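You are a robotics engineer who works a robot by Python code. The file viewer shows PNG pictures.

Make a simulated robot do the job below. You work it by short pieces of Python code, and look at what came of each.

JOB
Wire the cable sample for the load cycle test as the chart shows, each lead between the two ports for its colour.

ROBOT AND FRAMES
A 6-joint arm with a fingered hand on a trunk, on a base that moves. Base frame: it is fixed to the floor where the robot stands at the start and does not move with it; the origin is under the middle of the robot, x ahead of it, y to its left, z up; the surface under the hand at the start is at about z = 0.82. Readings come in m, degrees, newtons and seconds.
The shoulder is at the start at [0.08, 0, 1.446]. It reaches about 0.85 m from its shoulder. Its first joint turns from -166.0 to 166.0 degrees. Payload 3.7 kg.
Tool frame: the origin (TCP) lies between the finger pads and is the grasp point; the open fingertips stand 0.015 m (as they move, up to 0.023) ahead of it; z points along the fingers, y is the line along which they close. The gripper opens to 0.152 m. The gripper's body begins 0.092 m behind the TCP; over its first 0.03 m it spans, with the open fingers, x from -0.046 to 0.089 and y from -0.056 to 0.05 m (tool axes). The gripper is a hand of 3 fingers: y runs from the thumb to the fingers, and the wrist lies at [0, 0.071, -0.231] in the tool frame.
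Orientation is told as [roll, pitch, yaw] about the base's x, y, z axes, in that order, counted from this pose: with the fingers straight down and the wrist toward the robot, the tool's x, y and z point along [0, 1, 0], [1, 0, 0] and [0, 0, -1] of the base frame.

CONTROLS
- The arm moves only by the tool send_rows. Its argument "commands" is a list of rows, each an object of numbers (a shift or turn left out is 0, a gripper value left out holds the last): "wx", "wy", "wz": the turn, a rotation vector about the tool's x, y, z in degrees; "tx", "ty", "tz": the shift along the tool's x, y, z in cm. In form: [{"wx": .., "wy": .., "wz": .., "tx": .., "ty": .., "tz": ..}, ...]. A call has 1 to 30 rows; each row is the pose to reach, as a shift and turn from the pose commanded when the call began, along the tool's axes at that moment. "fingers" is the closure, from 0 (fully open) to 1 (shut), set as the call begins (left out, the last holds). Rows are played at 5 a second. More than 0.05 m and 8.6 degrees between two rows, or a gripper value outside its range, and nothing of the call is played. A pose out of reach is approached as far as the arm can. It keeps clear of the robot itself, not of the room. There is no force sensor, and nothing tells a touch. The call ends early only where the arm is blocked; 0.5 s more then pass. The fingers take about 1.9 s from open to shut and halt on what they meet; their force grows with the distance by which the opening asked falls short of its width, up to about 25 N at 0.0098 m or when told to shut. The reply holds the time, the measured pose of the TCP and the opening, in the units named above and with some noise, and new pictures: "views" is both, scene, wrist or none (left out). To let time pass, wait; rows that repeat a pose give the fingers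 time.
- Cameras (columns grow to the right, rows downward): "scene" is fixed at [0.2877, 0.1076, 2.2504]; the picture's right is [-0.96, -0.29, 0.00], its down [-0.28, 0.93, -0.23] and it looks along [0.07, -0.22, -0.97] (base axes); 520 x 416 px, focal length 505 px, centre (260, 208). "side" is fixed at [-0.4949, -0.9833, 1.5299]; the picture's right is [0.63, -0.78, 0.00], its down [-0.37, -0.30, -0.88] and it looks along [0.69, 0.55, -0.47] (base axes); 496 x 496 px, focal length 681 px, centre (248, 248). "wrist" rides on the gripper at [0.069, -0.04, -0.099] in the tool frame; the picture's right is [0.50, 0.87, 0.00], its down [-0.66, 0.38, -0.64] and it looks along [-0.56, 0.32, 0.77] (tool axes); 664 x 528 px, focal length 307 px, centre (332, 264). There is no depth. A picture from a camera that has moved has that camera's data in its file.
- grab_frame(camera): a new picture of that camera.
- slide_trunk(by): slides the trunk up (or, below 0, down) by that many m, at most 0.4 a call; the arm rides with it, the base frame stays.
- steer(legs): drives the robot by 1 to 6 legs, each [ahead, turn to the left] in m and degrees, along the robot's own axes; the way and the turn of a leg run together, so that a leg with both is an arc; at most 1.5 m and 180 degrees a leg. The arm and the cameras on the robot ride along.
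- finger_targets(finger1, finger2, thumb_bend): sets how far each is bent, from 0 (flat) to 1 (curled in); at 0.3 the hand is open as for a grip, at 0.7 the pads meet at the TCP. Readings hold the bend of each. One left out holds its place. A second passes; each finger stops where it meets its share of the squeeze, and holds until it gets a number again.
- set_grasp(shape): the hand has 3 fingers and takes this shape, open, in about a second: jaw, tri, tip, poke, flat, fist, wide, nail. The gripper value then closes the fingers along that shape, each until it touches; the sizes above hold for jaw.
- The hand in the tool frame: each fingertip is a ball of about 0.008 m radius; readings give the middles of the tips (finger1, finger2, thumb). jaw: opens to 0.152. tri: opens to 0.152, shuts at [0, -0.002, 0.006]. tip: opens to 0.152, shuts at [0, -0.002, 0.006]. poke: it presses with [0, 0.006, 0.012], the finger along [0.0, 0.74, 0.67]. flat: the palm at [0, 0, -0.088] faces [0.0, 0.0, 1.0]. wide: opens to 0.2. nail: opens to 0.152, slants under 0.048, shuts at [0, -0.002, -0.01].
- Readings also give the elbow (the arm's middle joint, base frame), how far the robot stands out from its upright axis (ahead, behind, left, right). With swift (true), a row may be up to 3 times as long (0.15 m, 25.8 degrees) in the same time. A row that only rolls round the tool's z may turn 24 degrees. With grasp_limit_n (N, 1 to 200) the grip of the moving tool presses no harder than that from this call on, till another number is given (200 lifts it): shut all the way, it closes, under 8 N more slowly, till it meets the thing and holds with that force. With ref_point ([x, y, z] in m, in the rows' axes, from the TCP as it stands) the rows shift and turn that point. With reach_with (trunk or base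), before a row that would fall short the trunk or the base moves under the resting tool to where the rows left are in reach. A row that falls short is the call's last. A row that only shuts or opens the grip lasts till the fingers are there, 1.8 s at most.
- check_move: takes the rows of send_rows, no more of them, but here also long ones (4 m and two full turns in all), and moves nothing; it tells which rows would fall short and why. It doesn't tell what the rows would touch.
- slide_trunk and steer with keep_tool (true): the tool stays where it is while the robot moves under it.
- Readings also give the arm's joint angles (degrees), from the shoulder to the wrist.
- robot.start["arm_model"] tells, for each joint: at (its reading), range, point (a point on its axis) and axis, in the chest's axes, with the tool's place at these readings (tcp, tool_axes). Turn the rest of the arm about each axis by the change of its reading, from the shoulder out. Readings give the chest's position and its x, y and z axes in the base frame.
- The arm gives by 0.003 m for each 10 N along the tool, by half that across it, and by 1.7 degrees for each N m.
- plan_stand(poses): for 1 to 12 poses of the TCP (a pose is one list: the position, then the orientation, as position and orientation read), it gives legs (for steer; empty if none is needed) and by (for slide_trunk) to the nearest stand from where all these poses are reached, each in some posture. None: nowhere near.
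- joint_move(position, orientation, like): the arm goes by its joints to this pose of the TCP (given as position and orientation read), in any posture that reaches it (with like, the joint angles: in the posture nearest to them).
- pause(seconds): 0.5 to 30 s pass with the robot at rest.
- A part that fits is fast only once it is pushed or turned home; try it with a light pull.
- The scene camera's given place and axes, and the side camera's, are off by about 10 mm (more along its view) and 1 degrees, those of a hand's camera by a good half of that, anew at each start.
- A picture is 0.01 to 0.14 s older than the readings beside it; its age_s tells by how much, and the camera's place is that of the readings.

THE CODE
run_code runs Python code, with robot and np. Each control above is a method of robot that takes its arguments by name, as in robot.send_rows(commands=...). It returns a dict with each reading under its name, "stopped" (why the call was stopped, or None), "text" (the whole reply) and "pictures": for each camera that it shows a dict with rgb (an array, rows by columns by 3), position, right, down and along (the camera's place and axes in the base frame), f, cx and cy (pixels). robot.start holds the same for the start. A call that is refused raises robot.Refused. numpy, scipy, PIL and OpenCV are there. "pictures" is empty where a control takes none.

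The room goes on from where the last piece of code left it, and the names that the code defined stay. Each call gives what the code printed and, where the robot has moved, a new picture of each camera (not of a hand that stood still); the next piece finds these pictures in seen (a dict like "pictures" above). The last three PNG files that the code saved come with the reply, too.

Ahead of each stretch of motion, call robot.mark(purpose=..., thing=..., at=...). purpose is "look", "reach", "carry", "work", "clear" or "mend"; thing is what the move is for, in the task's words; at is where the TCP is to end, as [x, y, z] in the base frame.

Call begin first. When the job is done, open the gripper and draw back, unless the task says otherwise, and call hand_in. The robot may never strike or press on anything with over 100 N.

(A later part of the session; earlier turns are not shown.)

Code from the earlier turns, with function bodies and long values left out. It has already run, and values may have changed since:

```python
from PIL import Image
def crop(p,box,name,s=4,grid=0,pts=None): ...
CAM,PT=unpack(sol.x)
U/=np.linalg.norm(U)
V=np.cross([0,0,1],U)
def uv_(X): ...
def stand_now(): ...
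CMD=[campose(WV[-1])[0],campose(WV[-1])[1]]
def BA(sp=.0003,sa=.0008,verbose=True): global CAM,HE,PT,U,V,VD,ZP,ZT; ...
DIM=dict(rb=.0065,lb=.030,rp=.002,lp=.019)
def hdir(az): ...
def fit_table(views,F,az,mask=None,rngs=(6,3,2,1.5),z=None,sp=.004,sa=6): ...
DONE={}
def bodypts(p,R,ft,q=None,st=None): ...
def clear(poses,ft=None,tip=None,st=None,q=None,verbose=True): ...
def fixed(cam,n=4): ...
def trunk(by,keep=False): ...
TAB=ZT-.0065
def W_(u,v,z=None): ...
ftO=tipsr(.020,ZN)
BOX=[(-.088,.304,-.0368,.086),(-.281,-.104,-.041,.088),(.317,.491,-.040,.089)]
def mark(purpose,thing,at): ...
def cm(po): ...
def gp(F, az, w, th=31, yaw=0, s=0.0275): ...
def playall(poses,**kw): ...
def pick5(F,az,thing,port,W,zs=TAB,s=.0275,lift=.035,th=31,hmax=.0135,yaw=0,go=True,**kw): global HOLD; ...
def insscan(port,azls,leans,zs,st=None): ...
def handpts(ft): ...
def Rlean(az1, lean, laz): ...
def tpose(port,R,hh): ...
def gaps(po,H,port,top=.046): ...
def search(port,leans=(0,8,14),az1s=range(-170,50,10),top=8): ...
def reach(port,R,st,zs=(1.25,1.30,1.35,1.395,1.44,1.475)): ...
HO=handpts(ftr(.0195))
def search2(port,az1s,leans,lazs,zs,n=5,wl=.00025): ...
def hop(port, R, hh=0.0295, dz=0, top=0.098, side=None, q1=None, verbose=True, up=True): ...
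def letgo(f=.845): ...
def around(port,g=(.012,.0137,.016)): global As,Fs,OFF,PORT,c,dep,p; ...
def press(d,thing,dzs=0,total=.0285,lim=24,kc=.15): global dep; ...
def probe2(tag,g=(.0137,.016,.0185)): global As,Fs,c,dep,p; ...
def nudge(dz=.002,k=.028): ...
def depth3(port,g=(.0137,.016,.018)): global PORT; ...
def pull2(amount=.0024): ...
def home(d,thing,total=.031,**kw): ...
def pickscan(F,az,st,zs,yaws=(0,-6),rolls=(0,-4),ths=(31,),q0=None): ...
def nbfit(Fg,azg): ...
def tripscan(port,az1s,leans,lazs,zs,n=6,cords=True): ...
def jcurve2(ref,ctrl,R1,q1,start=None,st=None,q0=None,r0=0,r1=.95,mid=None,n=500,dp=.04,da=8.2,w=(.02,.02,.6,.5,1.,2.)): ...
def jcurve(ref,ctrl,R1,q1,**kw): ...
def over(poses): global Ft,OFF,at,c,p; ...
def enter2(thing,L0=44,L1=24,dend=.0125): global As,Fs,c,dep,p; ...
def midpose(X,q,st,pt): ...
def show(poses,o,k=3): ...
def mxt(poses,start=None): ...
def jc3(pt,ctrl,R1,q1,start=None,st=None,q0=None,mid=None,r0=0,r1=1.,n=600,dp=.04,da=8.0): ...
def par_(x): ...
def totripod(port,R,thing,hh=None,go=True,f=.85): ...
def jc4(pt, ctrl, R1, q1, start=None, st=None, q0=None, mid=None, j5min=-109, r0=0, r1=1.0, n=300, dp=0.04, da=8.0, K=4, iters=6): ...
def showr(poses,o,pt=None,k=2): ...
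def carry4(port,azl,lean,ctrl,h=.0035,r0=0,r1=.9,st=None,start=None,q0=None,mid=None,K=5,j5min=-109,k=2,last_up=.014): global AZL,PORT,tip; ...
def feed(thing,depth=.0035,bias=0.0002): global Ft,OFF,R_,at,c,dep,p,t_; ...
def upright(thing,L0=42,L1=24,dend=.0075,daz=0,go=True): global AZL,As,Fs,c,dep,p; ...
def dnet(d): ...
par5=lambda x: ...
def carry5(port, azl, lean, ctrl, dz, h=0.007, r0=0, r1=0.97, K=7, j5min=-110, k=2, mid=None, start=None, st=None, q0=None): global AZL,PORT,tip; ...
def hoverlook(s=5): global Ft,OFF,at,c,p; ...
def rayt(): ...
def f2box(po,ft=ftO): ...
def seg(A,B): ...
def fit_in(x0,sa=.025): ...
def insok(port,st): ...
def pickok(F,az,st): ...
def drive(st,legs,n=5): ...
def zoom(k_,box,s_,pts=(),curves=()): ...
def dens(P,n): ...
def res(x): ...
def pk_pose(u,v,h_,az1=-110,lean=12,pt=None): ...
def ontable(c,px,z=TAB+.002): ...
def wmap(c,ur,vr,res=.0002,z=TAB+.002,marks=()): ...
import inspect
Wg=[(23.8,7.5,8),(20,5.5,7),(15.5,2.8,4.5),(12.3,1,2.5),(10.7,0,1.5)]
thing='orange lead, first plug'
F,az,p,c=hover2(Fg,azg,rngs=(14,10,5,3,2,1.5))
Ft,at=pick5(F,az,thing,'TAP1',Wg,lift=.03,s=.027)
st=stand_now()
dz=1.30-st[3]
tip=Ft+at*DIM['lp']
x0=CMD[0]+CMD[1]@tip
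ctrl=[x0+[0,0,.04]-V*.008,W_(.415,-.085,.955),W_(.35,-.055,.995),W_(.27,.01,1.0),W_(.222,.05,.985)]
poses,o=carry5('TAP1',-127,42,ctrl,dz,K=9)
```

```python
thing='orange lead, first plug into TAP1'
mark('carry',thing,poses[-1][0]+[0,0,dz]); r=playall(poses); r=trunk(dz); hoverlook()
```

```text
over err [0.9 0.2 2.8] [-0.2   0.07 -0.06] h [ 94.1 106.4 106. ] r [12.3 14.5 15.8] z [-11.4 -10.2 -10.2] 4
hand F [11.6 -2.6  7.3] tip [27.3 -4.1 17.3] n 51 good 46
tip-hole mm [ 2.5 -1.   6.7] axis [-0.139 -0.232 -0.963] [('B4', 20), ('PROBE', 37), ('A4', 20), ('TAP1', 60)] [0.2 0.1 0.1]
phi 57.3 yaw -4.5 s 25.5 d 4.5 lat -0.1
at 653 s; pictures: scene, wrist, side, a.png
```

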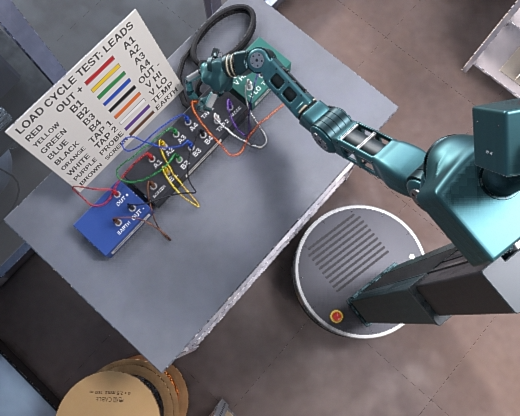

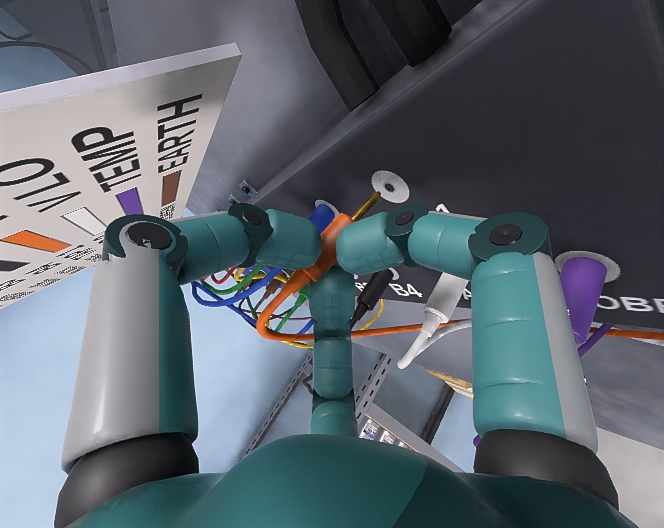

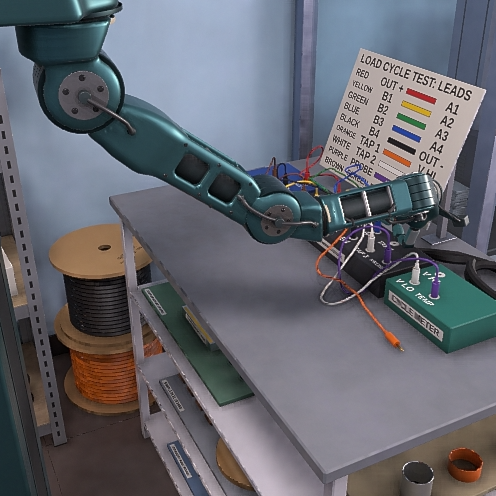

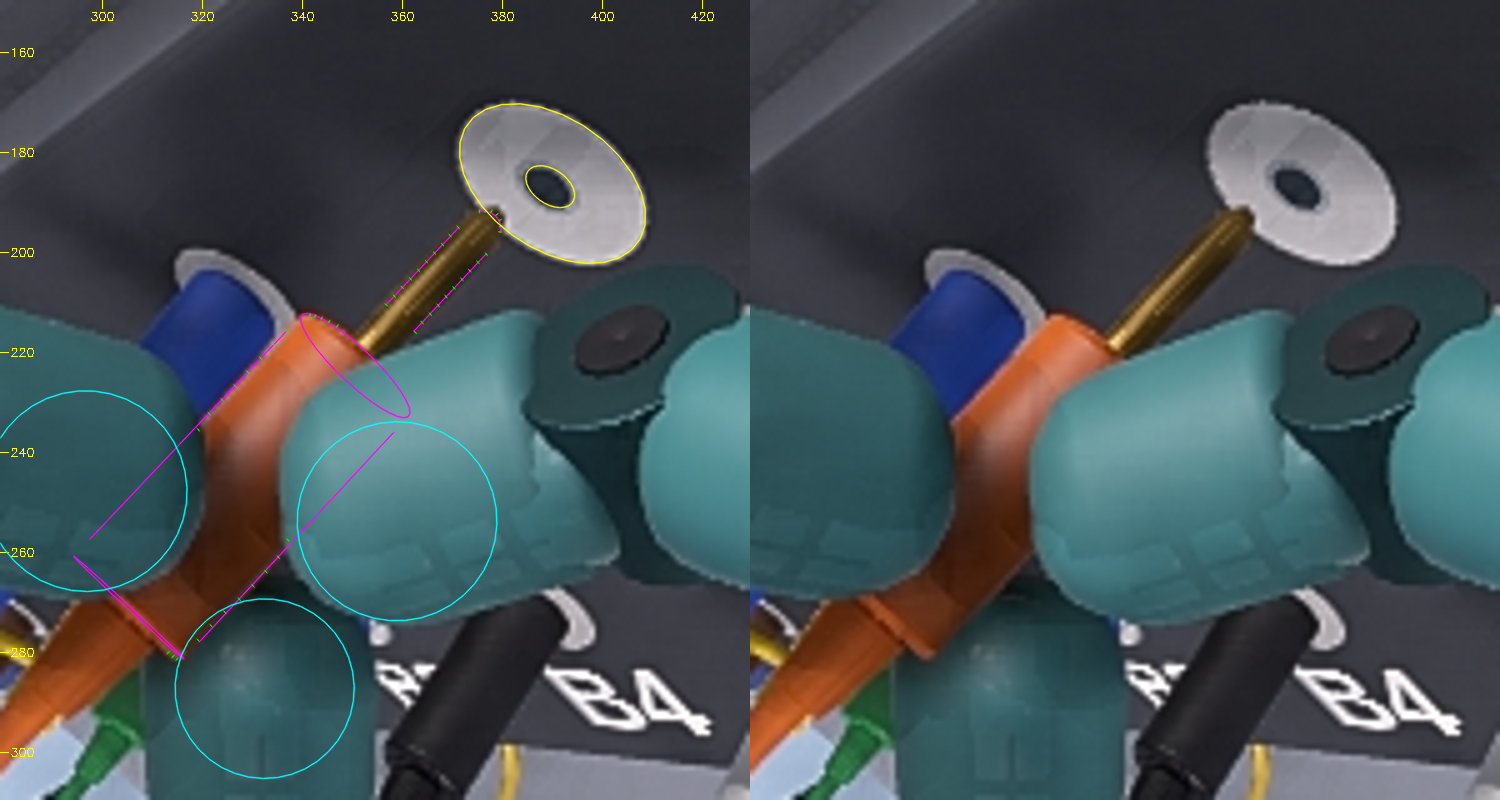

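```python
feed(thing)
```

```text
fed err [1.  0.7 2.5] [-0.19  0.05 -0.02] h [83.6 95.9 94.6] r [12.3 14.5 13.8] z [-11.4 -10.2  -9.5] 5
expected tip [-0.2  0.  -3.8]
depth 3.2 axis [-0.137 -0.205 -0.969] off [ 0.2 -0. ] 40
phi 56.0 yaw -3.7 s 24.7 d 2.6 lat -2.2 slid 0.5
at 655 s; pictures: scene, wrist, side, a.png
```

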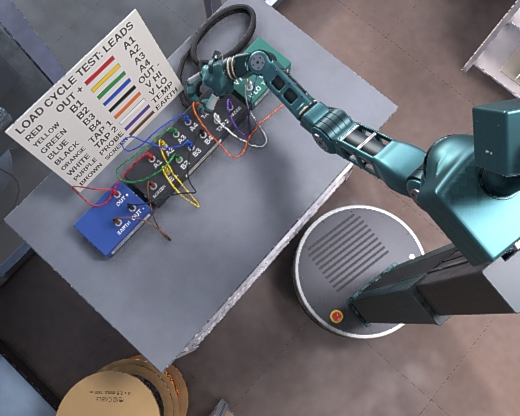

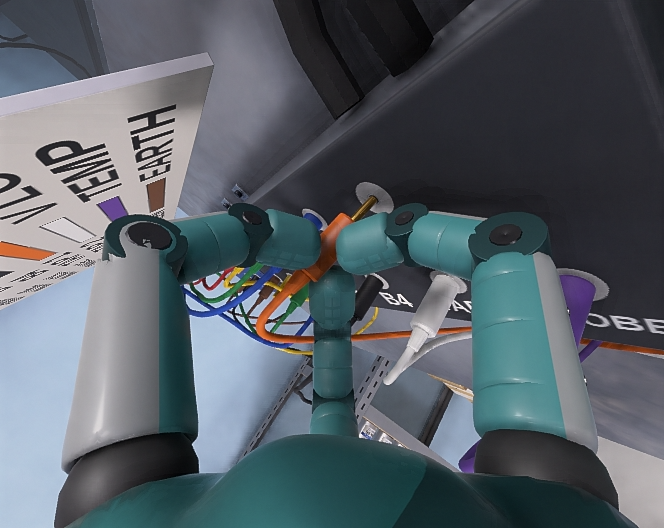

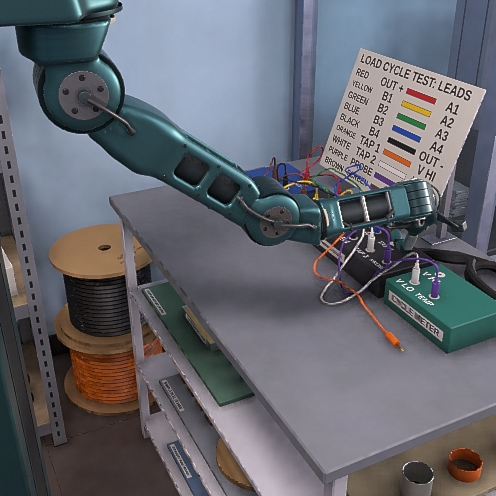

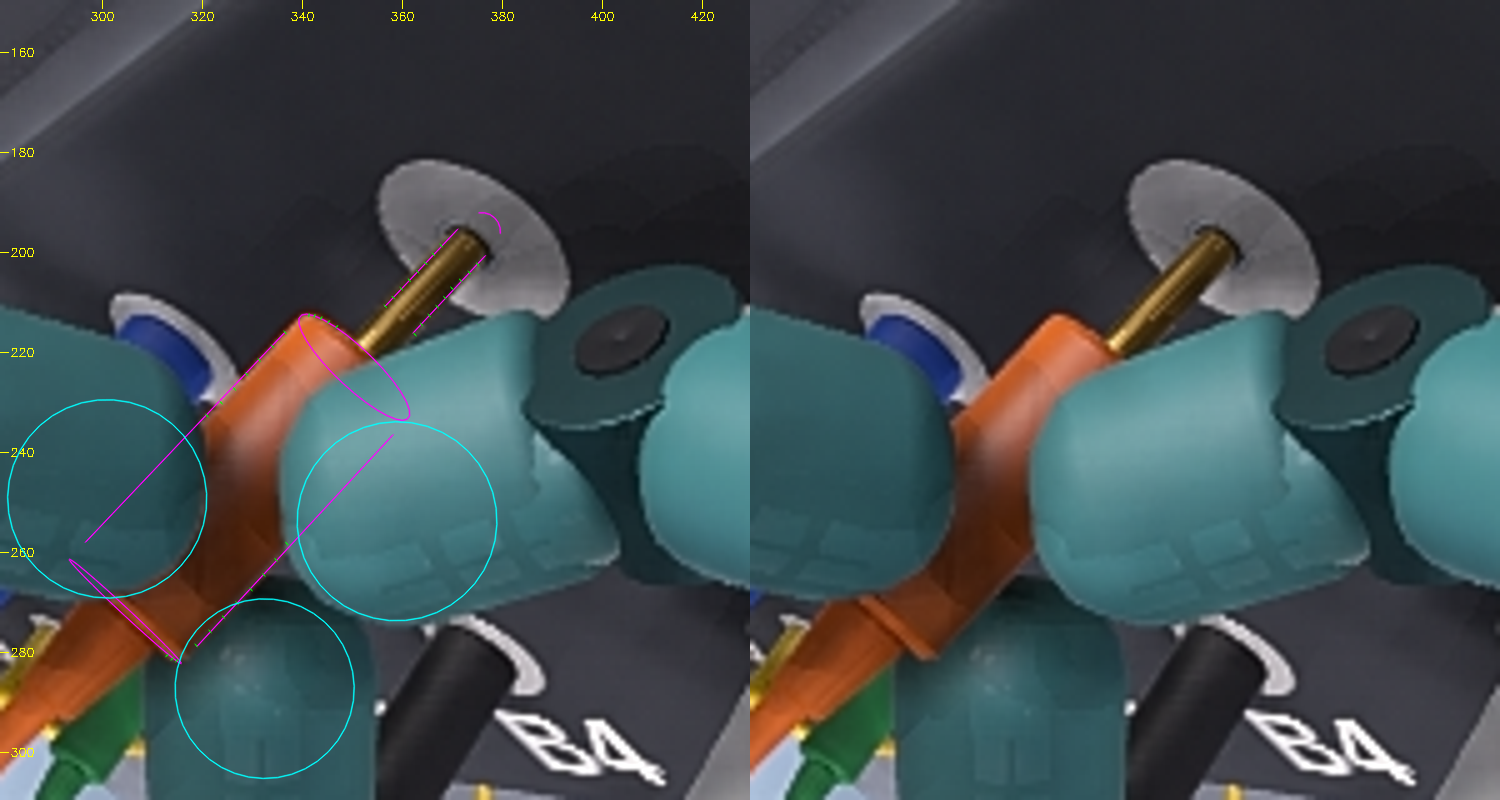

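```python
for daz in (3,5,7):
    print('daz',daz)
    try: upright(thing,L0=42,daz=daz,go=False)
    except AssertionError: print('fail')
```

```text
daz 3
rows 6 ik err 0.0 margin 6.6 at 5 maxdq 5.6 | [('f1', 'box', 6, 0), ('f2', 'plug TAP2', 18, 3), ('f1', 'plug PROBE', 22, 0), ('f3', 'box', 26, 5), ('f2', 'box', 27, 5), ('f3', 'chart', 33, 5), ('palm', 'plug PROBE', 34, 0)]
(16, 'f2', 'TAP2', 3) (np.float64(4.16), np.float64(0.004)) [155. 156. 158. 161. 163. 165.]
daz 5
rows 6 ik err 0.0 margin 9.5 at 5 maxdq 5.3 | [('f1', 'box', 6, 0), ('f2', 'plug TAP2', 18, 3), ('f1', 'plug PROBE', 22, 0), ('f3', 'box', 26, 5), ('f2', 'box', 27, 5), ('f3', 'chart', 32, 5), ('palm', 'plug PROBE', 34, 0)]
(16, 'f2', 'TAP2', 3) (np.float64(4.19), np.float64(0.004)) [155. 155. 157. 159. 161. 163.]
daz 7
rows 6 ik err 0.0 margin 12.4 at 5 maxdq 5.0 | [('f1', 'box', 6, 0), ('f2', 'plug TAP2', 17, 5), ('f1', 'plug PROBE', 22, 0), ('f3', 'box', 26, 5), ('f2', 'box', 27, 5), ('f3', 'chart', 32, 5), ('palm', 'plug PROBE', 35, 0)]
(15, 'f2', 'TAP2', 3) (np.float64(4.25), np.float64(0.004)) [154. 154. 155. 157. 158. 160.]
at 655 s; pictures: none, as the robot has not moved
```

```python
upright(thing,L0=42,daz=5)
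for Rr in [(-120,0,0),(-120,3,-125),(-117,3,-125),(-120,5,-125)]:
    print(Rr)
    try: totripod('TAP1',Rlean(*Rr),thing,go=False)
    except AssertionError: print('fail')
```

```text
rows 6 ik err 0.0 margin 9.5 at 5 maxdq 5.3 | [('f1', 'box', 6, 0), ('f2', 'plug TAP2', 18, 3), ('f1', 'plug PROBE', 22, 0), ('f3', 'box', 26, 5), ('f2', 'box', 27, 5), ('f3', 'chart', 32, 5), ('palm', 'plug PROBE', 34, 0)]
(16, 'f2', 'TAP2', 3) (np.float64(4.19), np.float64(0.004)) [155. 155. 157. 159. 161. 163.]
in err [ 0.8 -0.   2.5] [-0.04  0.15 -0.  ] h [86.  93.  92.4] r [12.3 14.1 15.6] z [-11.4  -9.9 -10.3] 5
DEPTH 5.3 front,rear [(5.2, 10), (5.8, 6)] | phi 23.1 yaw -3.7 s 23.8 d 2.3 lat -0.0
tilt [1.2 0. ]
(-120, 0, 0)
margin 9.8 j3 47.0 plugs [(16, 'TAP2'), (17, 'TAP2'), (19, 'TAP2'), (20, 'TAP2'), (21, 'TAP2'), (21, 'TAP2')] chart 25 own [1.1 1.3 2.1 3.3 4.8 5.6]
(-120, 3, -125)
margin 9.8 j3 49.0 plugs [(16, 'TAP2'), (17, 'TAP2'), (19, 'TAP2'), (20, 'TAP2'), (21, 'TAP2')] chart 26 own [1.1 1.4 2.7 4.6 5.5]
(-117, 3, -125)
margin 9.8 j3 48.0 plugs [(16, 'TAP2'), (17, 'TAP2'), (18, 'TAP2'), (19, 'TAP2'), (19, 'TAP2'), (19, 'TAP2')] chart 28 own [1.1 1.3 2.  3.2 4.8 5.5]
(-120, 5, -125)
margin 9.8 j3 50.0 plugs [(16, 'TAP2'), (17, 'TAP2'), (19, 'TAP2'), (20, 'TAP2'), (21, 'TAP2')] chart 27 own [1.1 1.4 2.7 4.6 5.4]
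at 657 s; pictures: scene, wrist, side, a.png
```

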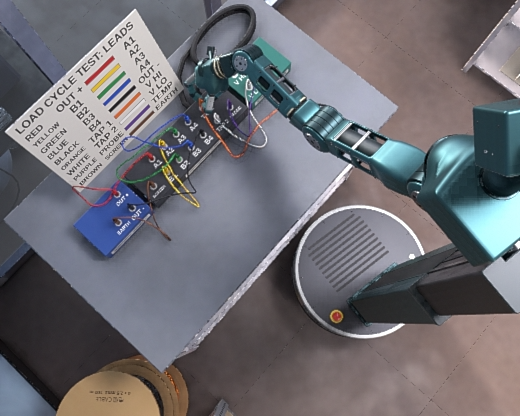

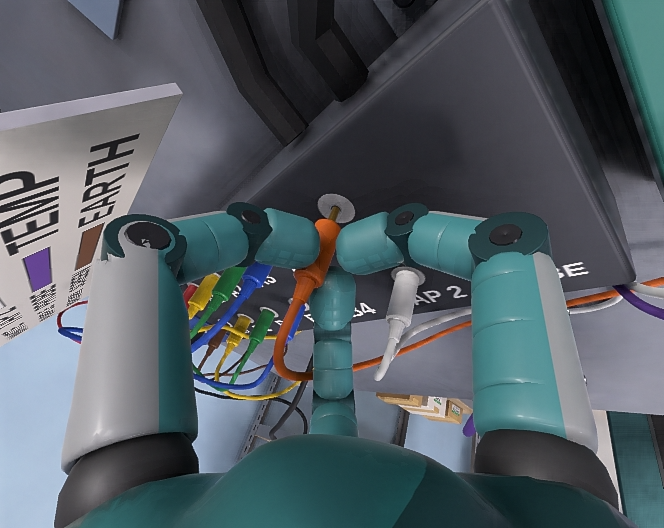

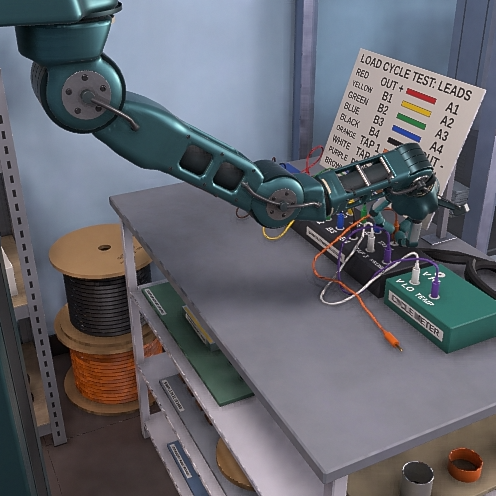

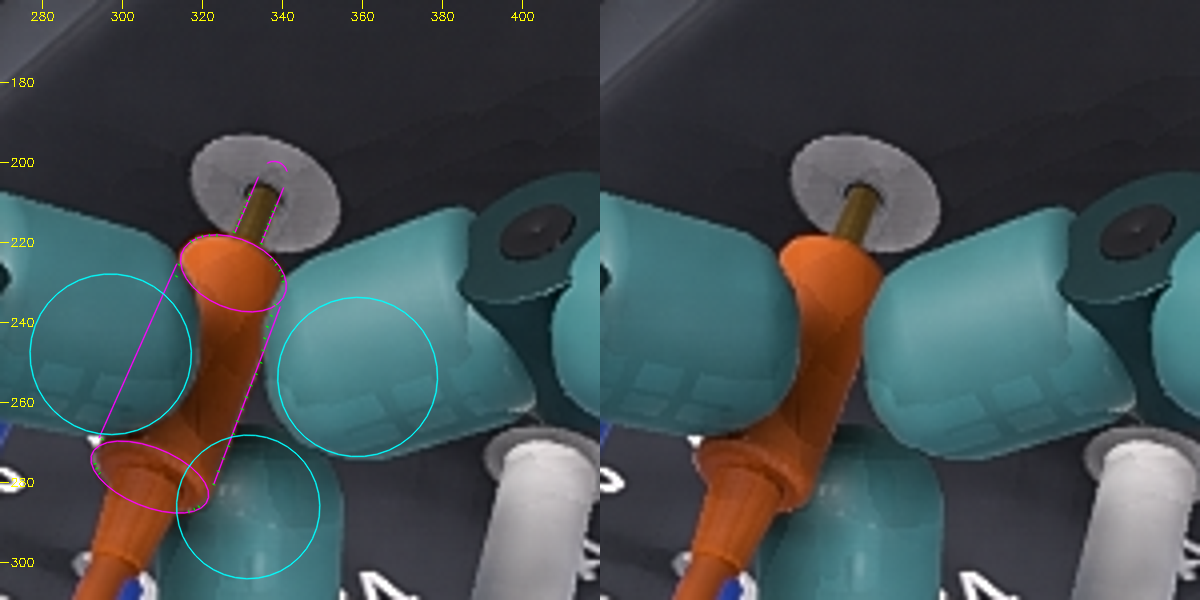

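```python
d=totripod('TAP1',Rlean(-119,3,-125),thing); print(d,dnet(d))
```

```text
margin 9.8 j3 48.0 plugs [(16, 'TAP2'), (17, 'TAP2'), (19, 'TAP2'), (20, 'TAP2'), (20, 'TAP2')] chart 27 own [1.1 1.4 2.6 4.5 5.5]
around err [ 1.  -0.1  2.5] [-0.25  0.04  0.15] h [92.9 93.5 95.1] r [20.2 19.9 19.7] z [ -9.9  -9.2 -10.5] 8
depth 5.3 tilt [ 0.7 -3.5] n 62 shift [-0.5  3.2] s 24.6 [('B2', 21), ('B3', 35), ('B4', 18), ('TAP2', 48), ('A3', 42), ('TAP1', 46), ('VHI', 19), ('VLO', 20)]
[-0.0005  0.0032  0.    ] [-0.0001  0.0014  0.    ]
at 659 s; pictures: scene, wrist, side, a.png
```

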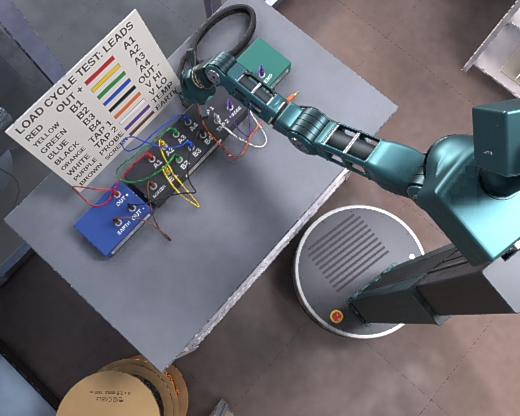

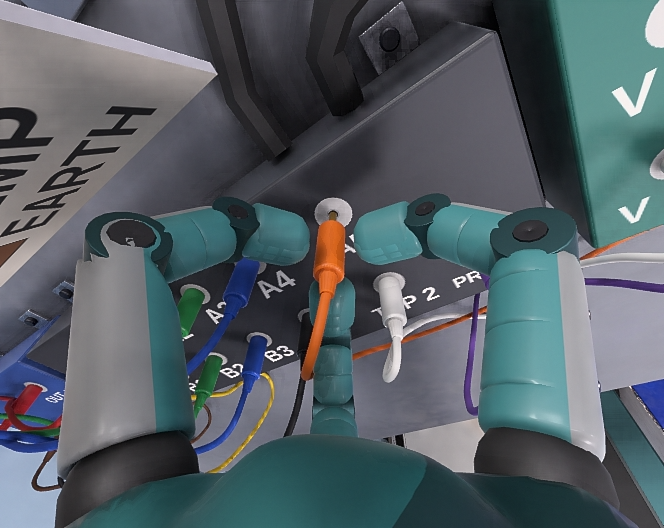

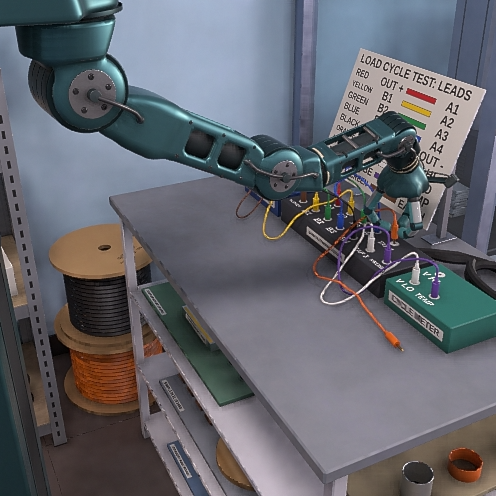

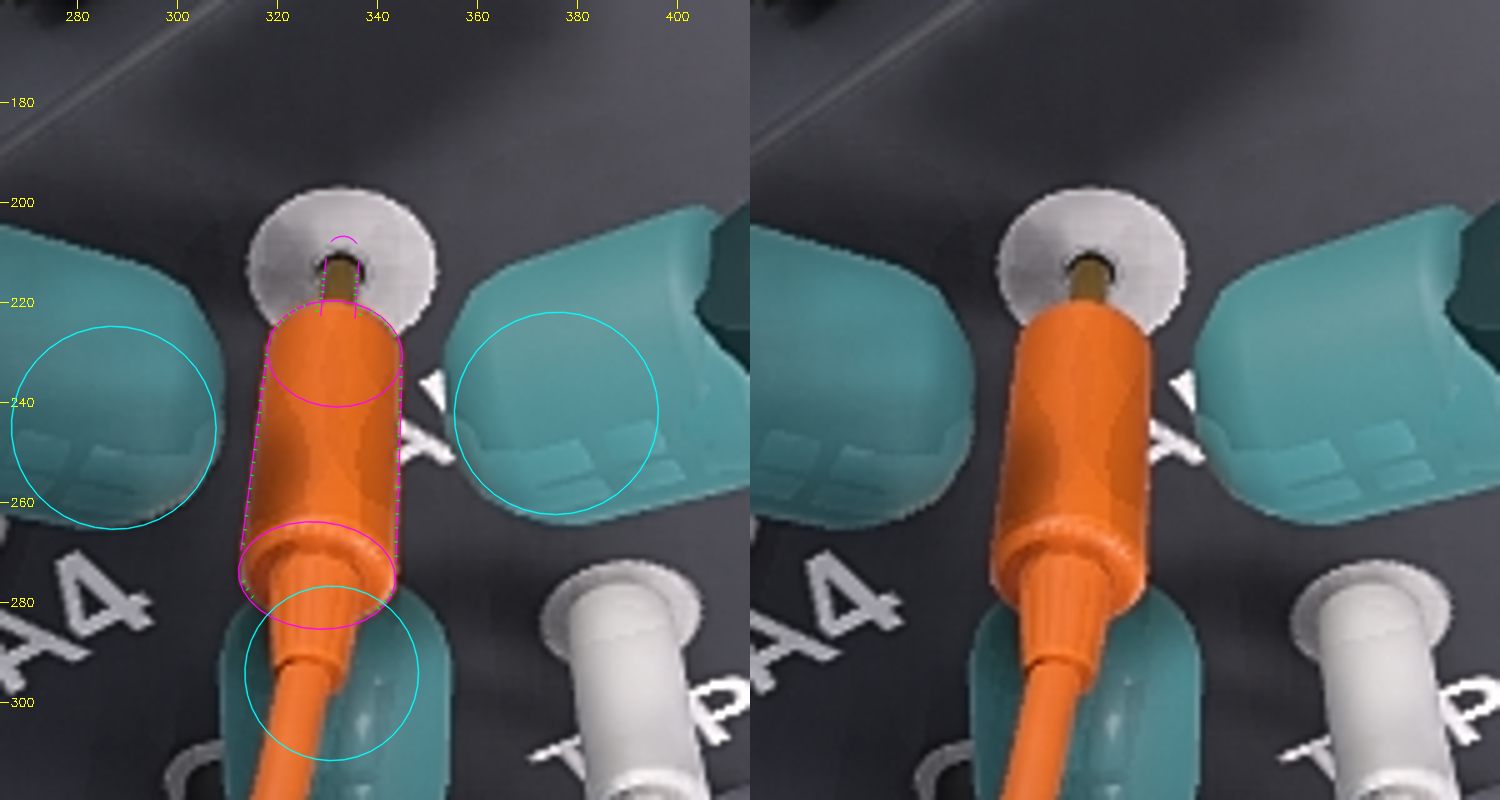

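```python
ok=home(dnet(d),thing,total=.031); print(ok)
if ok: DONE['TAP1']='orange'
```

```text
press hand z 889.4 lag [ 0.9 -2.3 10.9] depth 17.8 tilt [-1.3  0.3] s [21.9 23.8 23.4] dist [12.  13.3 11.2] 17
hand sank 14.9
pull hand z 890.0 lag [-0.1 -0.6 -2.7] depth 17.9 tilt [-1.1  0.9] s [22.7 23.3 23.8] dist [11.9 12.8 11.1] 19
hand rose 0.6
free hand z 889.2 lag [-0.7  0.7 -0.8] depth 17.9 tilt [-0.3  0.4] s [21.1 22.6 23. ] dist [21.6 20.9 20.1] 48
('TAP1', 17.9, [(17.7, 8), (18.3, 6)])
True
at 663 s; pictures: scene, wrist, side, a.png
```

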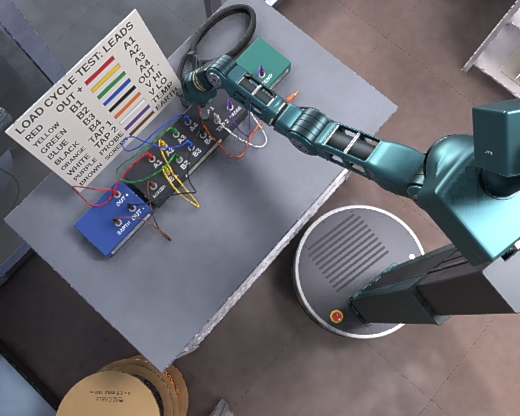

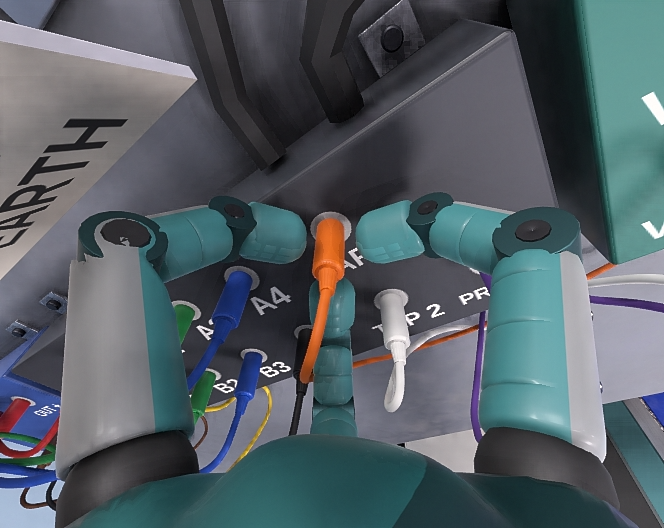

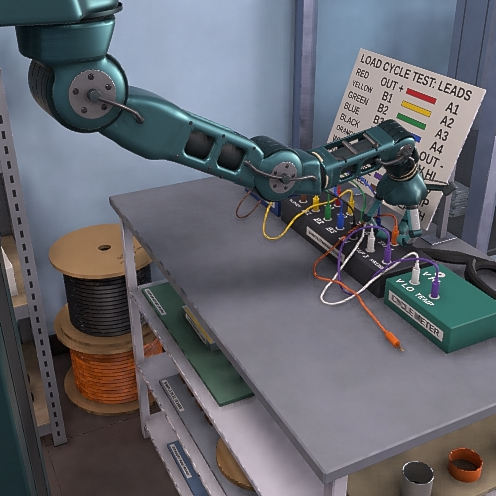

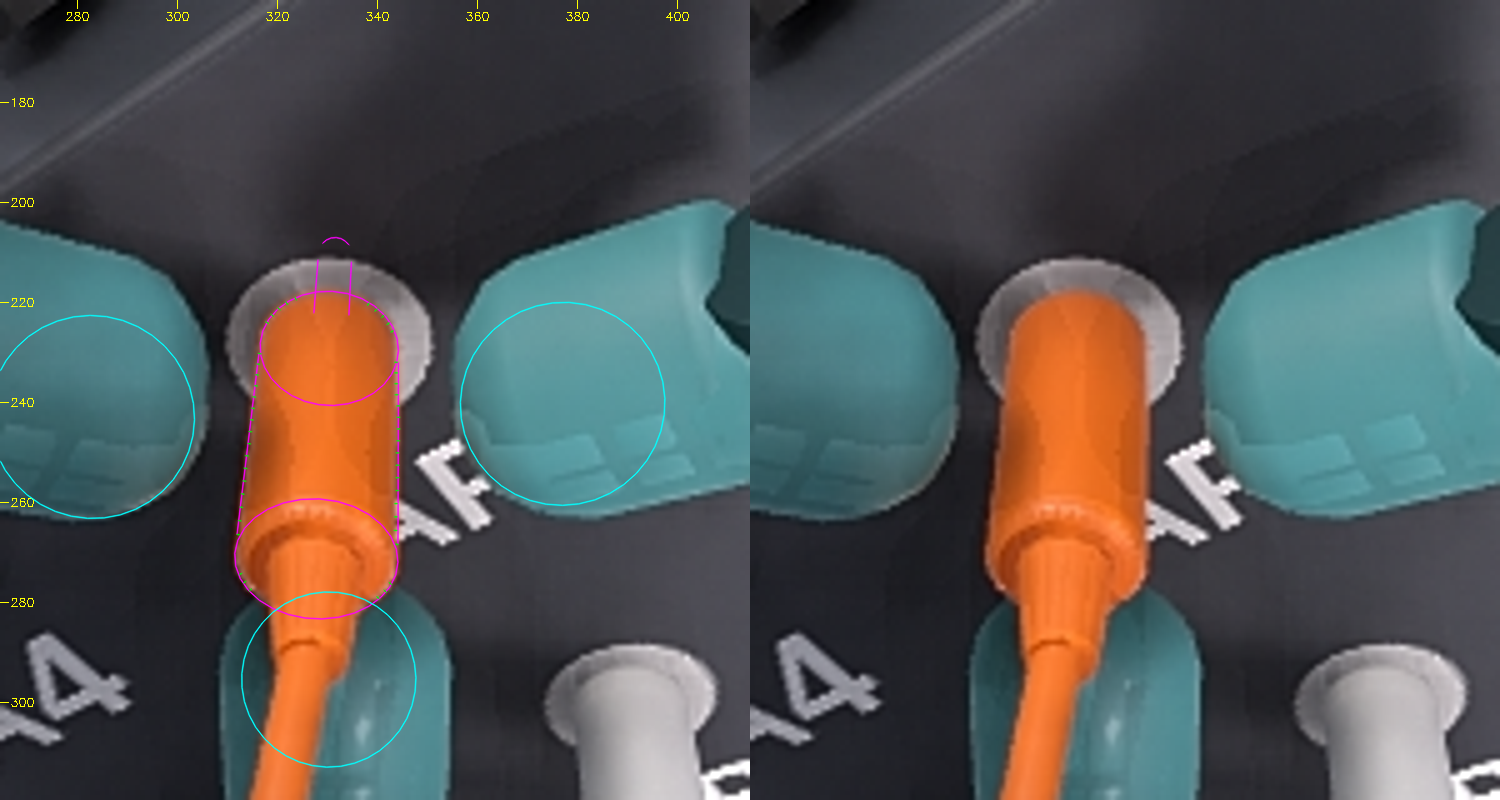

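```python
sd=fixed('side',6); sc=fixed('scene',6)
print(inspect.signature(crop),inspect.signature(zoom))
a1=crop(sd,(290,190,450,370),None,6); a2=crop(sc,(170,60,330,180),None,6)
Image.fromarray(np.array(a1)).save('a.png'); Image.fromarray(np.array(a2)).save('b.png')
m1=wmap(sd,(.12,.55),(-.22,.1),res=.0005,z=TAB+.005); m2=wmap(sc,(.12,.55),(-.22,.1),res=.0005,z=TAB+.005)
Image.fromarray(np.hstack([np.array(m1),np.array(m2)])).save('c.png')
```

```text
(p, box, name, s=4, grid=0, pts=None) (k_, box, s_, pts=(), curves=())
at 663 s; pictures: a.png, b.png, c.png
```

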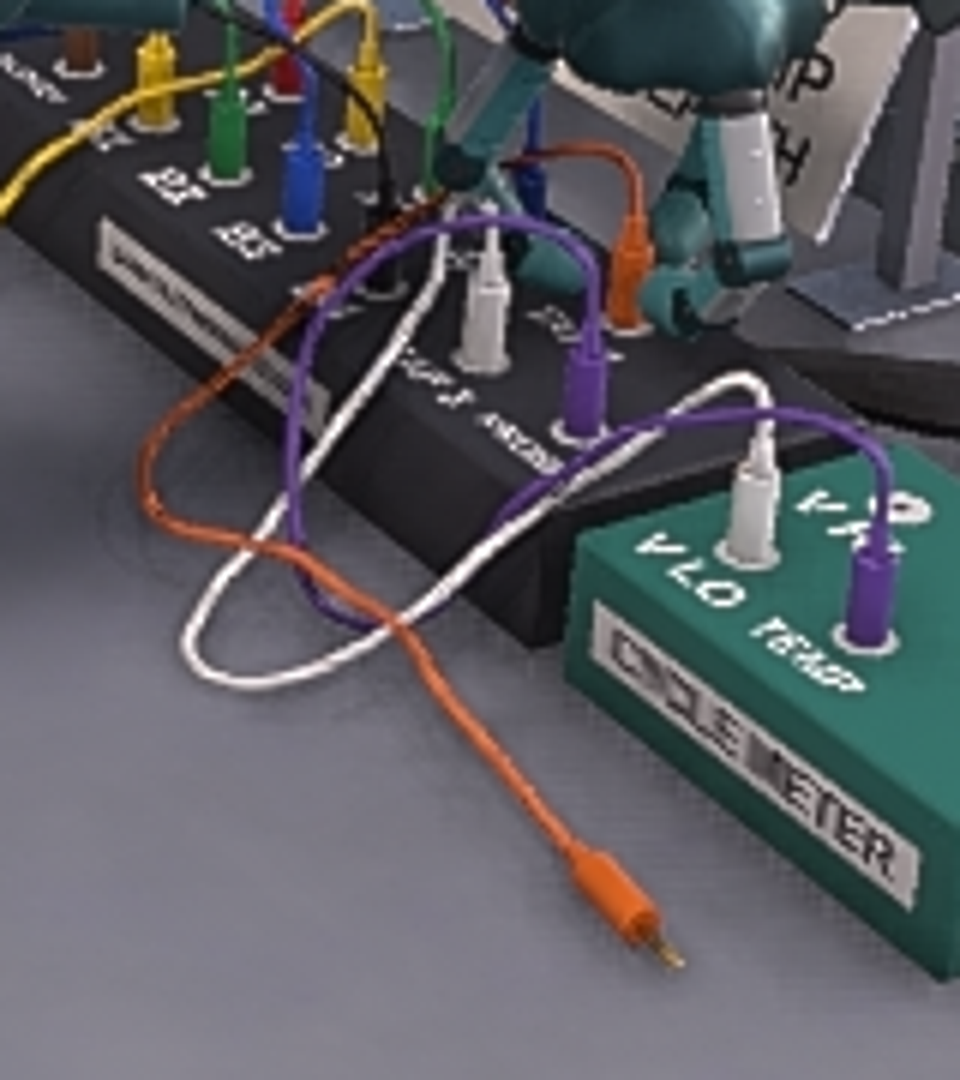

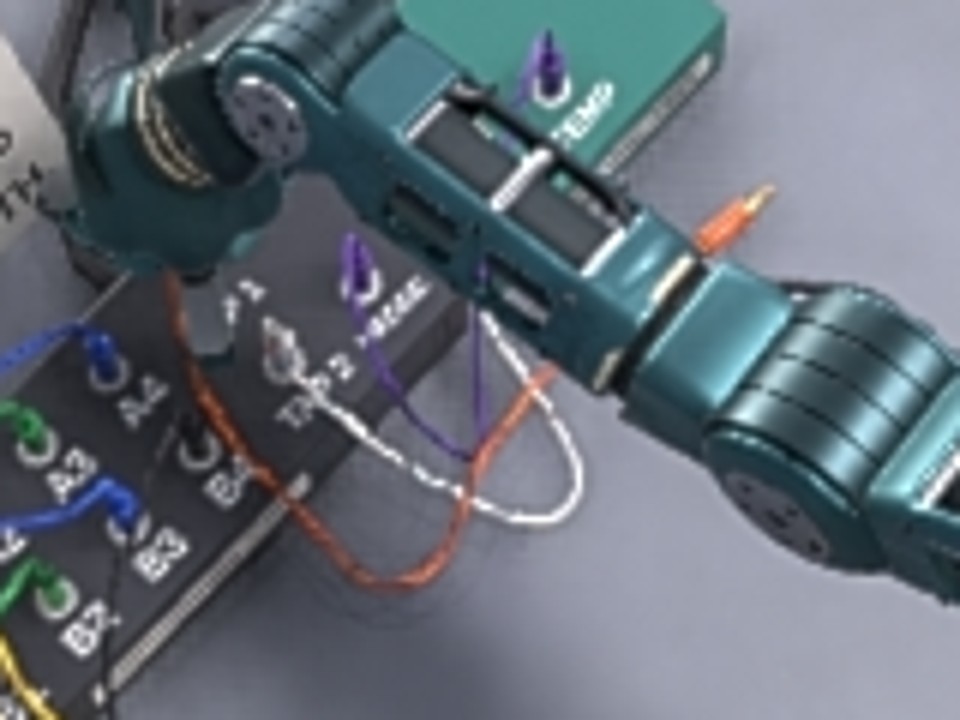

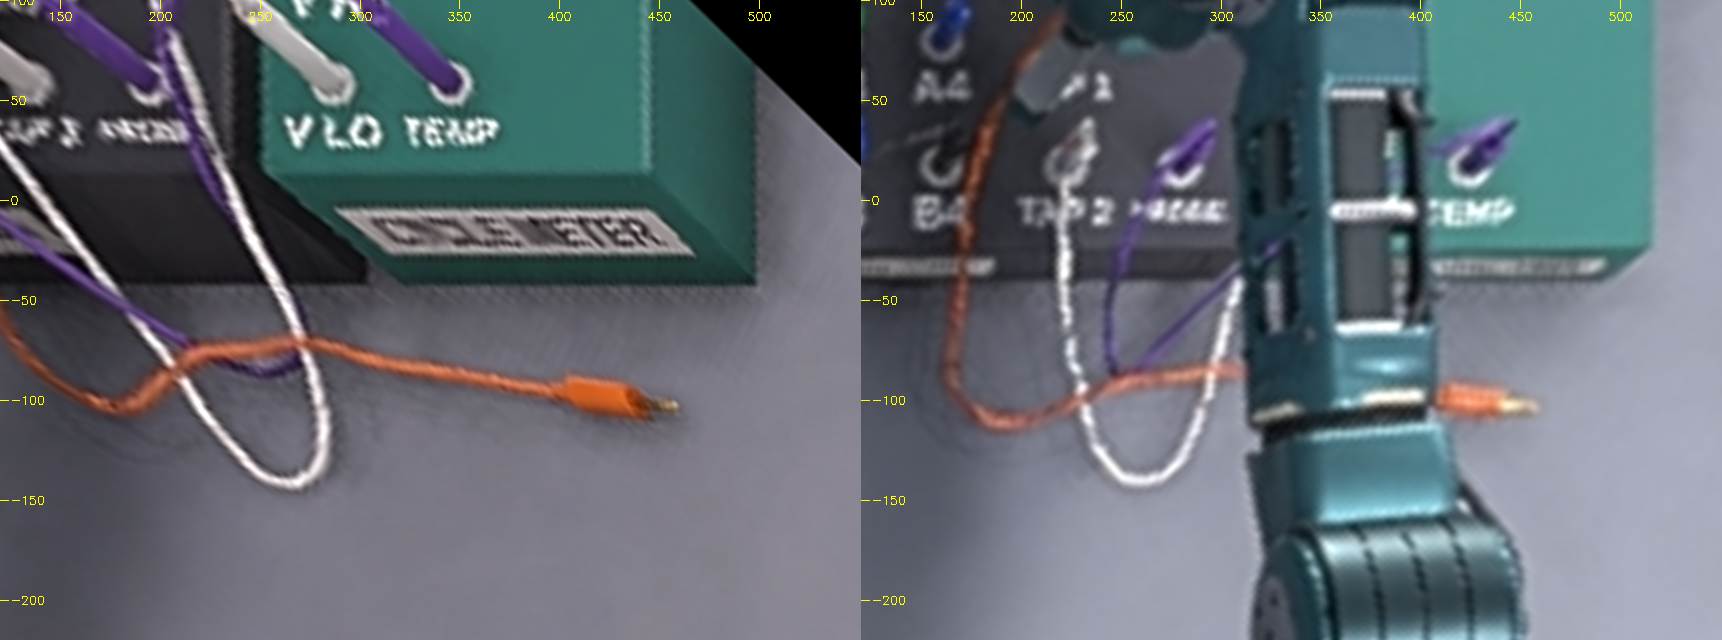

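```python
Fg,azg,s_,E_=fit_table([sc,sd],W_(.441,-.102,TAB+.0065),-121)
print(uv_(Fg),azg,[len(e) for e in E_])
st=stand_now(); print(st)
pickscan(Fg,azg,st,(1.30,1.34,1.387,1.42,1.46),yaws=(0,-6,6),rolls=(0,-4,4))
for z in (1.387,1.42):
    st2=st[:3]+(z,)
    pp_=[cm(gp(Fg,azg,w,s=.027)) for w in [(33,-2,0,0),(23,-2,0,0),(15.5,-.5,0),(10.3,0,0)]]
    o2_,b=clear(pp_,ft=ftO,st=st2,q=np.array([0,30,55,10,-105,140.])); print(o2_[:,:6].round(0)); print({k:(round(v[0]*1000),v[1]) for k,v in b.items() if v[0]<.05})
```

```text
[ 0.4388 -0.1017] -120.04128015547519 [75, 75]
(-0.0286, -0.212, -35.8, 1.3015)
0 0 31 ['88/40', '81/48', '70/58', '60/66', '45/78'] [ -7.  25.  45. -13. -37. 150.]
0 -4 31 ['85/36', '77/45', '66/55', '56/63', '38/76'] [ -7.  29.  39. -12. -38. 149.]
0 4 31 ['91/43', '84/51', '73/62', '64/70', '49/81'] [ -7.  21.  49. -14. -34. 151.]
-6 0 31 ['86/39', '79/47', '67/58', '57/66', '40/78'] [ -8.  27.  41. -19. -36. 161.]
-6 -4 31 ['83/36', '75/45', '63/55', '53/63', '33/77'] [ -8.  32.  33. -18. -37. 160.]
-6 4 31 ['89/43', '82/51', '71/61', '61/69', '45/80'] [ -8.  24.  46. -22. -34. 163.]
6 0 31 ['90/40', '83/48', '72/58', '63/66', '48/78'] [ -6.  23.  49.  -6. -37. 139.]
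6 -4 31 ['87/36', '80/45', '69/55', '59/63', '43/75'] [ -6.  26.  43.  -7. -39. 139.]
6 4 31 ['93/43', '86/52', '75/62', '66/70', '52/81'] [ -6.  20.  53.  -6. -34. 139.]
rows 4 ik err 0.0 margin 27.6 at 3 maxdq 2.4 | [('f3', 'box', -9, 3), ('f2', 'table', -4, 3), ('f3', 'table', -4, 3), ('cam', 'plug TEMP', 13, 3), ('f1', 'table', 14, 3), ('palm', 'box', 24, 3), ('f3', 'plug TEMP', 30, 3)]
[[ -7.  18.  77.  -9. -61. 143.]
 [ -7.  19.  74.  -9. -59. 144.]
 [ -7.  19.  72.  -9. -57. 144.]
 [ -7.  19.  71.  -9. -56. 144.]]
{('f1', 'table'): (14, 3), ('f2', 'table'): (-4, 3), ('f3', 'table'): (-4, 3), ('f3', 'box'): (-9, 3), ('f3', 'plug VLO'): (35, 3), ('f3', 'plug TEMP'): (30, 3), ('palm', 'box'): (24, 3), ('palm', 'plug VLO'): (43, 3), ('palm', 'plug TEMP'): (48, 3), ('cam', 'box'): (49, 3), ('cam', 'plug VLO'): (48, 3), ('cam', 'plug TEMP'): (13, 3)}
rows 4 ik err 0.0 margin 25.9 at 3 maxdq 2.9 | [('f3', 'box', -9, 3), ('f2', 'table', -4, 3), ('f3', 'table', -4, 3), ('cam', 'plug TEMP', 13, 3), ('f1', 'table', 14, 3), ('palm', 'box', 24, 3), ('f3', 'plug TEMP', 30, 3)]
[[ -7.  19.  68.  -9. -54. 145.]
 [ -7.  20.  66. -10. -52. 145.]
 [ -7.  20.  63. -10. -49. 146.]
 [ -7.  21.  61. -10. -48. 146.]]
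{('f1', 'table'): (14, 3), ('f2', 'table'): (-4, 3), ('f3', 'table'): (-4, 3), ('f3', 'box'): (-9, 3), ('f3', 'plug VLO'): (35, 3), ('f3', 'plug TEMP'): (30, 3), ('palm', 'box'): (24, 3), ('palm', 'plug VLO'): (43, 3), ('palm', 'plug TEMP'): (48, 3), ('cam', 'box'): (49, 3), ('cam', 'plug VLO'): (48, 3), ('cam', 'plug TEMP'): (13, 3)}
at 663 s; pictures: none, as the robot has not moved
```

```python
print(HO[0].shape,HO[1].min(),HO[1].max())
def boxgap(po,H=HO):
    P=H[0]@po[1].T+po[0]; v=(P-PT['B1'])@V; u=(P-PT['B1'])@U
    d=np.hypot(np.maximum(-.04-v,0),np.maximum(P[:,2]-ZP,0))-H[1]; i=d.argmin()
    ins=np.where(P[:,2]<ZP,-.04-v-H[1],9).min()
    return round(min(d[i],ins)*1000,1),(u[i].round(3),v[i].round(3),P[i,2].round(3),H[1][i])
for th in (25,31):
  for yaw in (-20,-12,-6,0,6,12,20):
    print(th,yaw,[boxgap(gp(Fg,azg,(10.3,0,roll),s=.027,yaw=yaw,th=th))[0] for roll in (-8,-4,0,4,8)],boxgap(gp(Fg,azg,(10.3,0,0),s=.027,yaw=yaw,th=th))[1])
```

```text
(61, 3) 0.009 0.05
25 -20 [np.float64(-18.4), np.float64(-17.2), np.float64(-15.8), np.float64(-14.2), np.float64(-12.3)] (np.float64(0.401), np.float64(-0.039), np.float64(0.865), np.float64(0.012))
25 -12 [np.float64(-16.9), np.float64(-15.6), np.float64(-14.1), np.float64(-12.4), np.float64(-10.4)] (np.float64(0.396), np.float64(-0.038), np.float64(0.855), np.float64(0.012))
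25 -6 [np.float64(-14.9), np.float64(-13.6), np.float64(-12.1), np.float64(-10.3), np.float64(-8.3)] (np.float64(0.389), np.float64(-0.04), np.float64(0.855), np.float64(0.012))
25 0 [np.float64(-12.3), np.float64(-11.0), np.float64(-9.4), np.float64(-7.6), np.float64(-5.6)] (np.float64(0.383), np.float64(-0.043), np.float64(0.855), np.float64(0.012))
25 6 [np.float64(-9.0), np.float64(-7.7), np.float64(-6.1), np.float64(-4.3), np.float64(-2.3)] (np.float64(0.378), np.float64(-0.046), np.float64(0.855), np.float64(0.012))
25 12 [np.float64(-5.1), np.float64(-3.8), np.float64(-2.3), np.float64(-0.5), np.float64(1.6)] (np.float64(0.372), np.float64(-0.05), np.float64(0.855), np.float64(0.012))
25 20 [np.float64(1.0), np.float64(2.2), np.float64(3.7), np.float64(5.5), np.float64(7.5)] (np.float64(0.366), np.float64(-0.056), np.float64(0.855), np.float64(0.012))
31 -20 [np.float64(-18.9), np.float64(-18.0), np.float64(-16.8), np.float64(-15.4), np.float64(-13.8)] (np.float64(0.398), np.float64(-0.038), np.float64(0.861), np.float64(0.012))
31 -12 [np.float64(-17.1), np.float64(-16.1), np.float64(-14.9), np.float64(-13.4), np.float64(-11.6)] (np.float64(0.393), np.float64(-0.037), np.float64(0.851), np.float64(0.012))
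31 -6 [np.float64(-14.9), np.float64(-13.9), np.float64(-12.6), np.float64(-11.1), np.float64(-9.3)] (np.float64(0.387), np.float64(-0.039), np.float64(0.851), np.float64(0.012))
31 0 [np.float64(-12.0), np.float64(-11.0), np.float64(-9.7), np.float64(-8.1), np.float64(-6.3)] (np.float64(0.381), np.float64(-0.042), np.float64(0.851), np.float64(0.012))
31 6 [np.float64(-8.5), np.float64(-7.4), np.float64(-6.1), np.float64(-4.6), np.float64(-2.8)] (np.float64(0.375), np.float64(-0.046), np.float64(0.851), np.float64(0.012))
31 12 [np.float64(-4.3), np.float64(-3.3), np.float64(-2.0), np.float64(-0.5), np.float64(1.3)] (np.float64(0.37), np.float64(-0.05), np.float64(0.851), np.float64(0.012))
31 20 [np.float64(2.0), np.float64(3.0), np.float64(4.3), np.float64(5.8), np.float64(7.6)] (np.float64(0.364), np.float64(-0.056), np.float64(0.851), np.float64(0.012))
at 663 s; pictures: none, as the robot has not moved
```

```python
print(DIM, BOX)
def where(po):
    out={}
    for nm,X,r in bodypts(po[0],po[1],ftO):
        if nm in('cam','palm'): out[nm]=np.r_[uv_(X),X[2]].round(3)
    T=np.array(ftO)@po[1].T+po[0]; out['tips']=[(round((Fg-x)@hdir(azg)*1000,1),round((x-Fg)@hdir(azg+90)*1000,1),round((x[2]-TAB)*1000,1)) for x in T]
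    return out
st2=st[:3]+(1.34,)
for yaw in (15,20,25,30):
  for roll in (0,5,9):
    po=gp(Fg,azg,(11,0,roll),s=.024,yaw=yaw); o2_,b=clear([po],ft=ftO,st=st2,q=np.array([0,30,55,10,-60,130.]),verbose=False)
    print(yaw,roll,boxgap(po)[0],{k:round(v[0]*1000) for k,v in b.items() if k[0] in('cam','palm') and v[0]<.04},where(po))
```

```text
{'rb': 0.0065, 'lb': 0.0292, 'rp': 0.0017, 'lp': 0.0187} [(-0.088, 0.304, -0.0368, 0.086), (-0.281, -0.104, -0.041, 0.088), (0.317, 0.491, -0.04, 0.089)]
15 0 0.5 {('palm', 'box'): 35, ('cam', 'plug VLO'): 35, ('cam', 'plug TEMP'): 16} {'palm': array([ 0.37 , -0.106,  0.926]), 'cam': array([ 0.397, -0.021,  0.95 ]), 'tips': [(np.float64(-0.8), np.float64(6.7), np.float64(26.5)), (np.float64(19.5), np.float64(-16.7), np.float64(11.0)), (np.float64(28.5), np.float64(16.7), np.float64(11.0))]}
15 5 2.5 {('cam', 'plug TEMP'): 26} {'palm': array([ 0.372, -0.115,  0.926]), 'cam': array([ 0.398, -0.032,  0.956]), 'tips': [(np.float64(-1.2), np.float64(5.4), np.float64(26.4)), (np.float64(19.5), np.float64(-16.7), np.float64(9.5)), (np.float64(28.5), np.float64(16.7), np.float64(12.5))]}
15 9 4.4 {('cam', 'plug TEMP'): 35} {'palm': array([ 0.373, -0.121,  0.925]), 'cam': array([ 0.4  , -0.041,  0.961]), 'tips': [(np.float64(-1.5), np.float64(4.3), np.float64(26.3)), (np.float64(19.6), np.float64(-16.5), np.float64(8.3)), (np.float64(28.4), np.float64(16.5), np.float64(13.7))]}
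20 0 4.6 {('palm', 'box'): 38, ('cam', 'plug VLO'): 31, ('cam', 'plug TEMP'): 18} {'palm': array([ 0.371, -0.11 ,  0.926]), 'cam': array([ 0.39 , -0.023,  0.95 ]), 'tips': [(np.float64(-0.2), np.float64(8.8), np.float64(26.5)), (np.float64(18.1), np.float64(-16.3), np.float64(11.0)), (np.float64(29.9), np.float64(16.3), np.float64(11.0))]}
20 5 6.5 {('cam', 'plug TEMP'): 28} {'palm': array([ 0.373, -0.118,  0.926]), 'cam': array([ 0.393, -0.034,  0.956]), 'tips': [(np.float64(-0.6), np.float64(7.5), np.float64(26.4)), (np.float64(18.1), np.float64(-16.2), np.float64(9.5)), (np.float64(29.9), np.float64(16.2), np.float64(12.5))]}
20 9 8.3 {('cam', 'plug TEMP'): 37} {'palm': array([ 0.375, -0.125,  0.925]), 'cam': array([ 0.395, -0.042,  0.961]), 'tips': [(np.float64(-1.0), np.float64(6.5), np.float64(26.3)), (np.float64(18.1), np.float64(-16.1), np.float64(8.3)), (np.float64(29.9), np.float64(16.1), np.float64(13.7))]}
25 0 9.0 {('cam', 'plug VLO'): 28, ('cam', 'plug TEMP'): 22} {'palm': array([ 0.372, -0.114,  0.926]), 'cam': array([ 0.383, -0.026,  0.95 ]), 'tips': [(np.float64(0.7), np.float64(10.9), np.float64(26.5)), (np.float64(16.7), np.float64(-15.7), np.float64(11.0)), (np.float64(31.3), np.float64(15.7), np.float64(11.0))]}
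25 5 10.9 {('cam', 'plug VLO'): 39, ('cam', 'plug TEMP'): 31} {'palm': array([ 0.375, -0.122,  0.926]), 'cam': array([ 0.387, -0.036,  0.956]), 'tips': [(np.float64(0.1), np.float64(9.6), np.float64(26.4)), (np.float64(16.7), np.float64(-15.6), np.float64(9.5)), (np.float64(31.3), np.float64(15.6), np.float64(12.5))]}
25 9 12.6 {('cam', 'plug TEMP'): 39} {'palm': array([ 0.377, -0.128,  0.925]), 'cam': array([ 0.39 , -0.044,  0.961]), 'tips': [(np.float64(-0.3), np.float64(8.7), np.float64(26.3)), (np.float64(16.8), np.float64(-15.5), np.float64(8.3)), (np.float64(31.2), np.float64(15.5), np.float64(13.7))]}
30 0 13.6 {('cam', 'plug VLO'): 26, ('cam', 'plug TEMP'): 26} {'palm': array([ 0.374, -0.118,  0.926]), 'cam': array([ 0.377, -0.029,  0.95 ]), 'tips': [(np.float64(1.7), np.float64(12.9), np.float64(26.5)), (np.float64(15.3), np.float64(-15.0), np.float64(11.0)), (np.float64(32.7), np.float64(15.0), np.float64(11.0))]}
30 5 15.5 {('cam', 'plug VLO'): 38, ('cam', 'plug TEMP'): 35} {'palm': array([ 0.377, -0.125,  0.926]), 'cam': array([ 0.381, -0.038,  0.956]), 'tips': [(np.float64(1.1), np.float64(11.7), np.float64(26.4)), (np.float64(15.4), np.float64(-14.9), np.float64(9.5)), (np.float64(32.6), np.float64(14.9), np.float64(12.5))]}
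30 9 17.2 {} {'palm': array([ 0.38 , -0.131,  0.925]), 'cam': array([ 0.385, -0.047,  0.961]), 'tips': [(np.float64(0.5), np.float64(10.8), np.float64(26.3)), (np.float64(15.4), np.float64(-14.8), np.float64(8.3)), (np.float64(32.6), np.float64(14.8), np.float64(13.7))]}
at 663 s; pictures: none, as the robot has not moved
```

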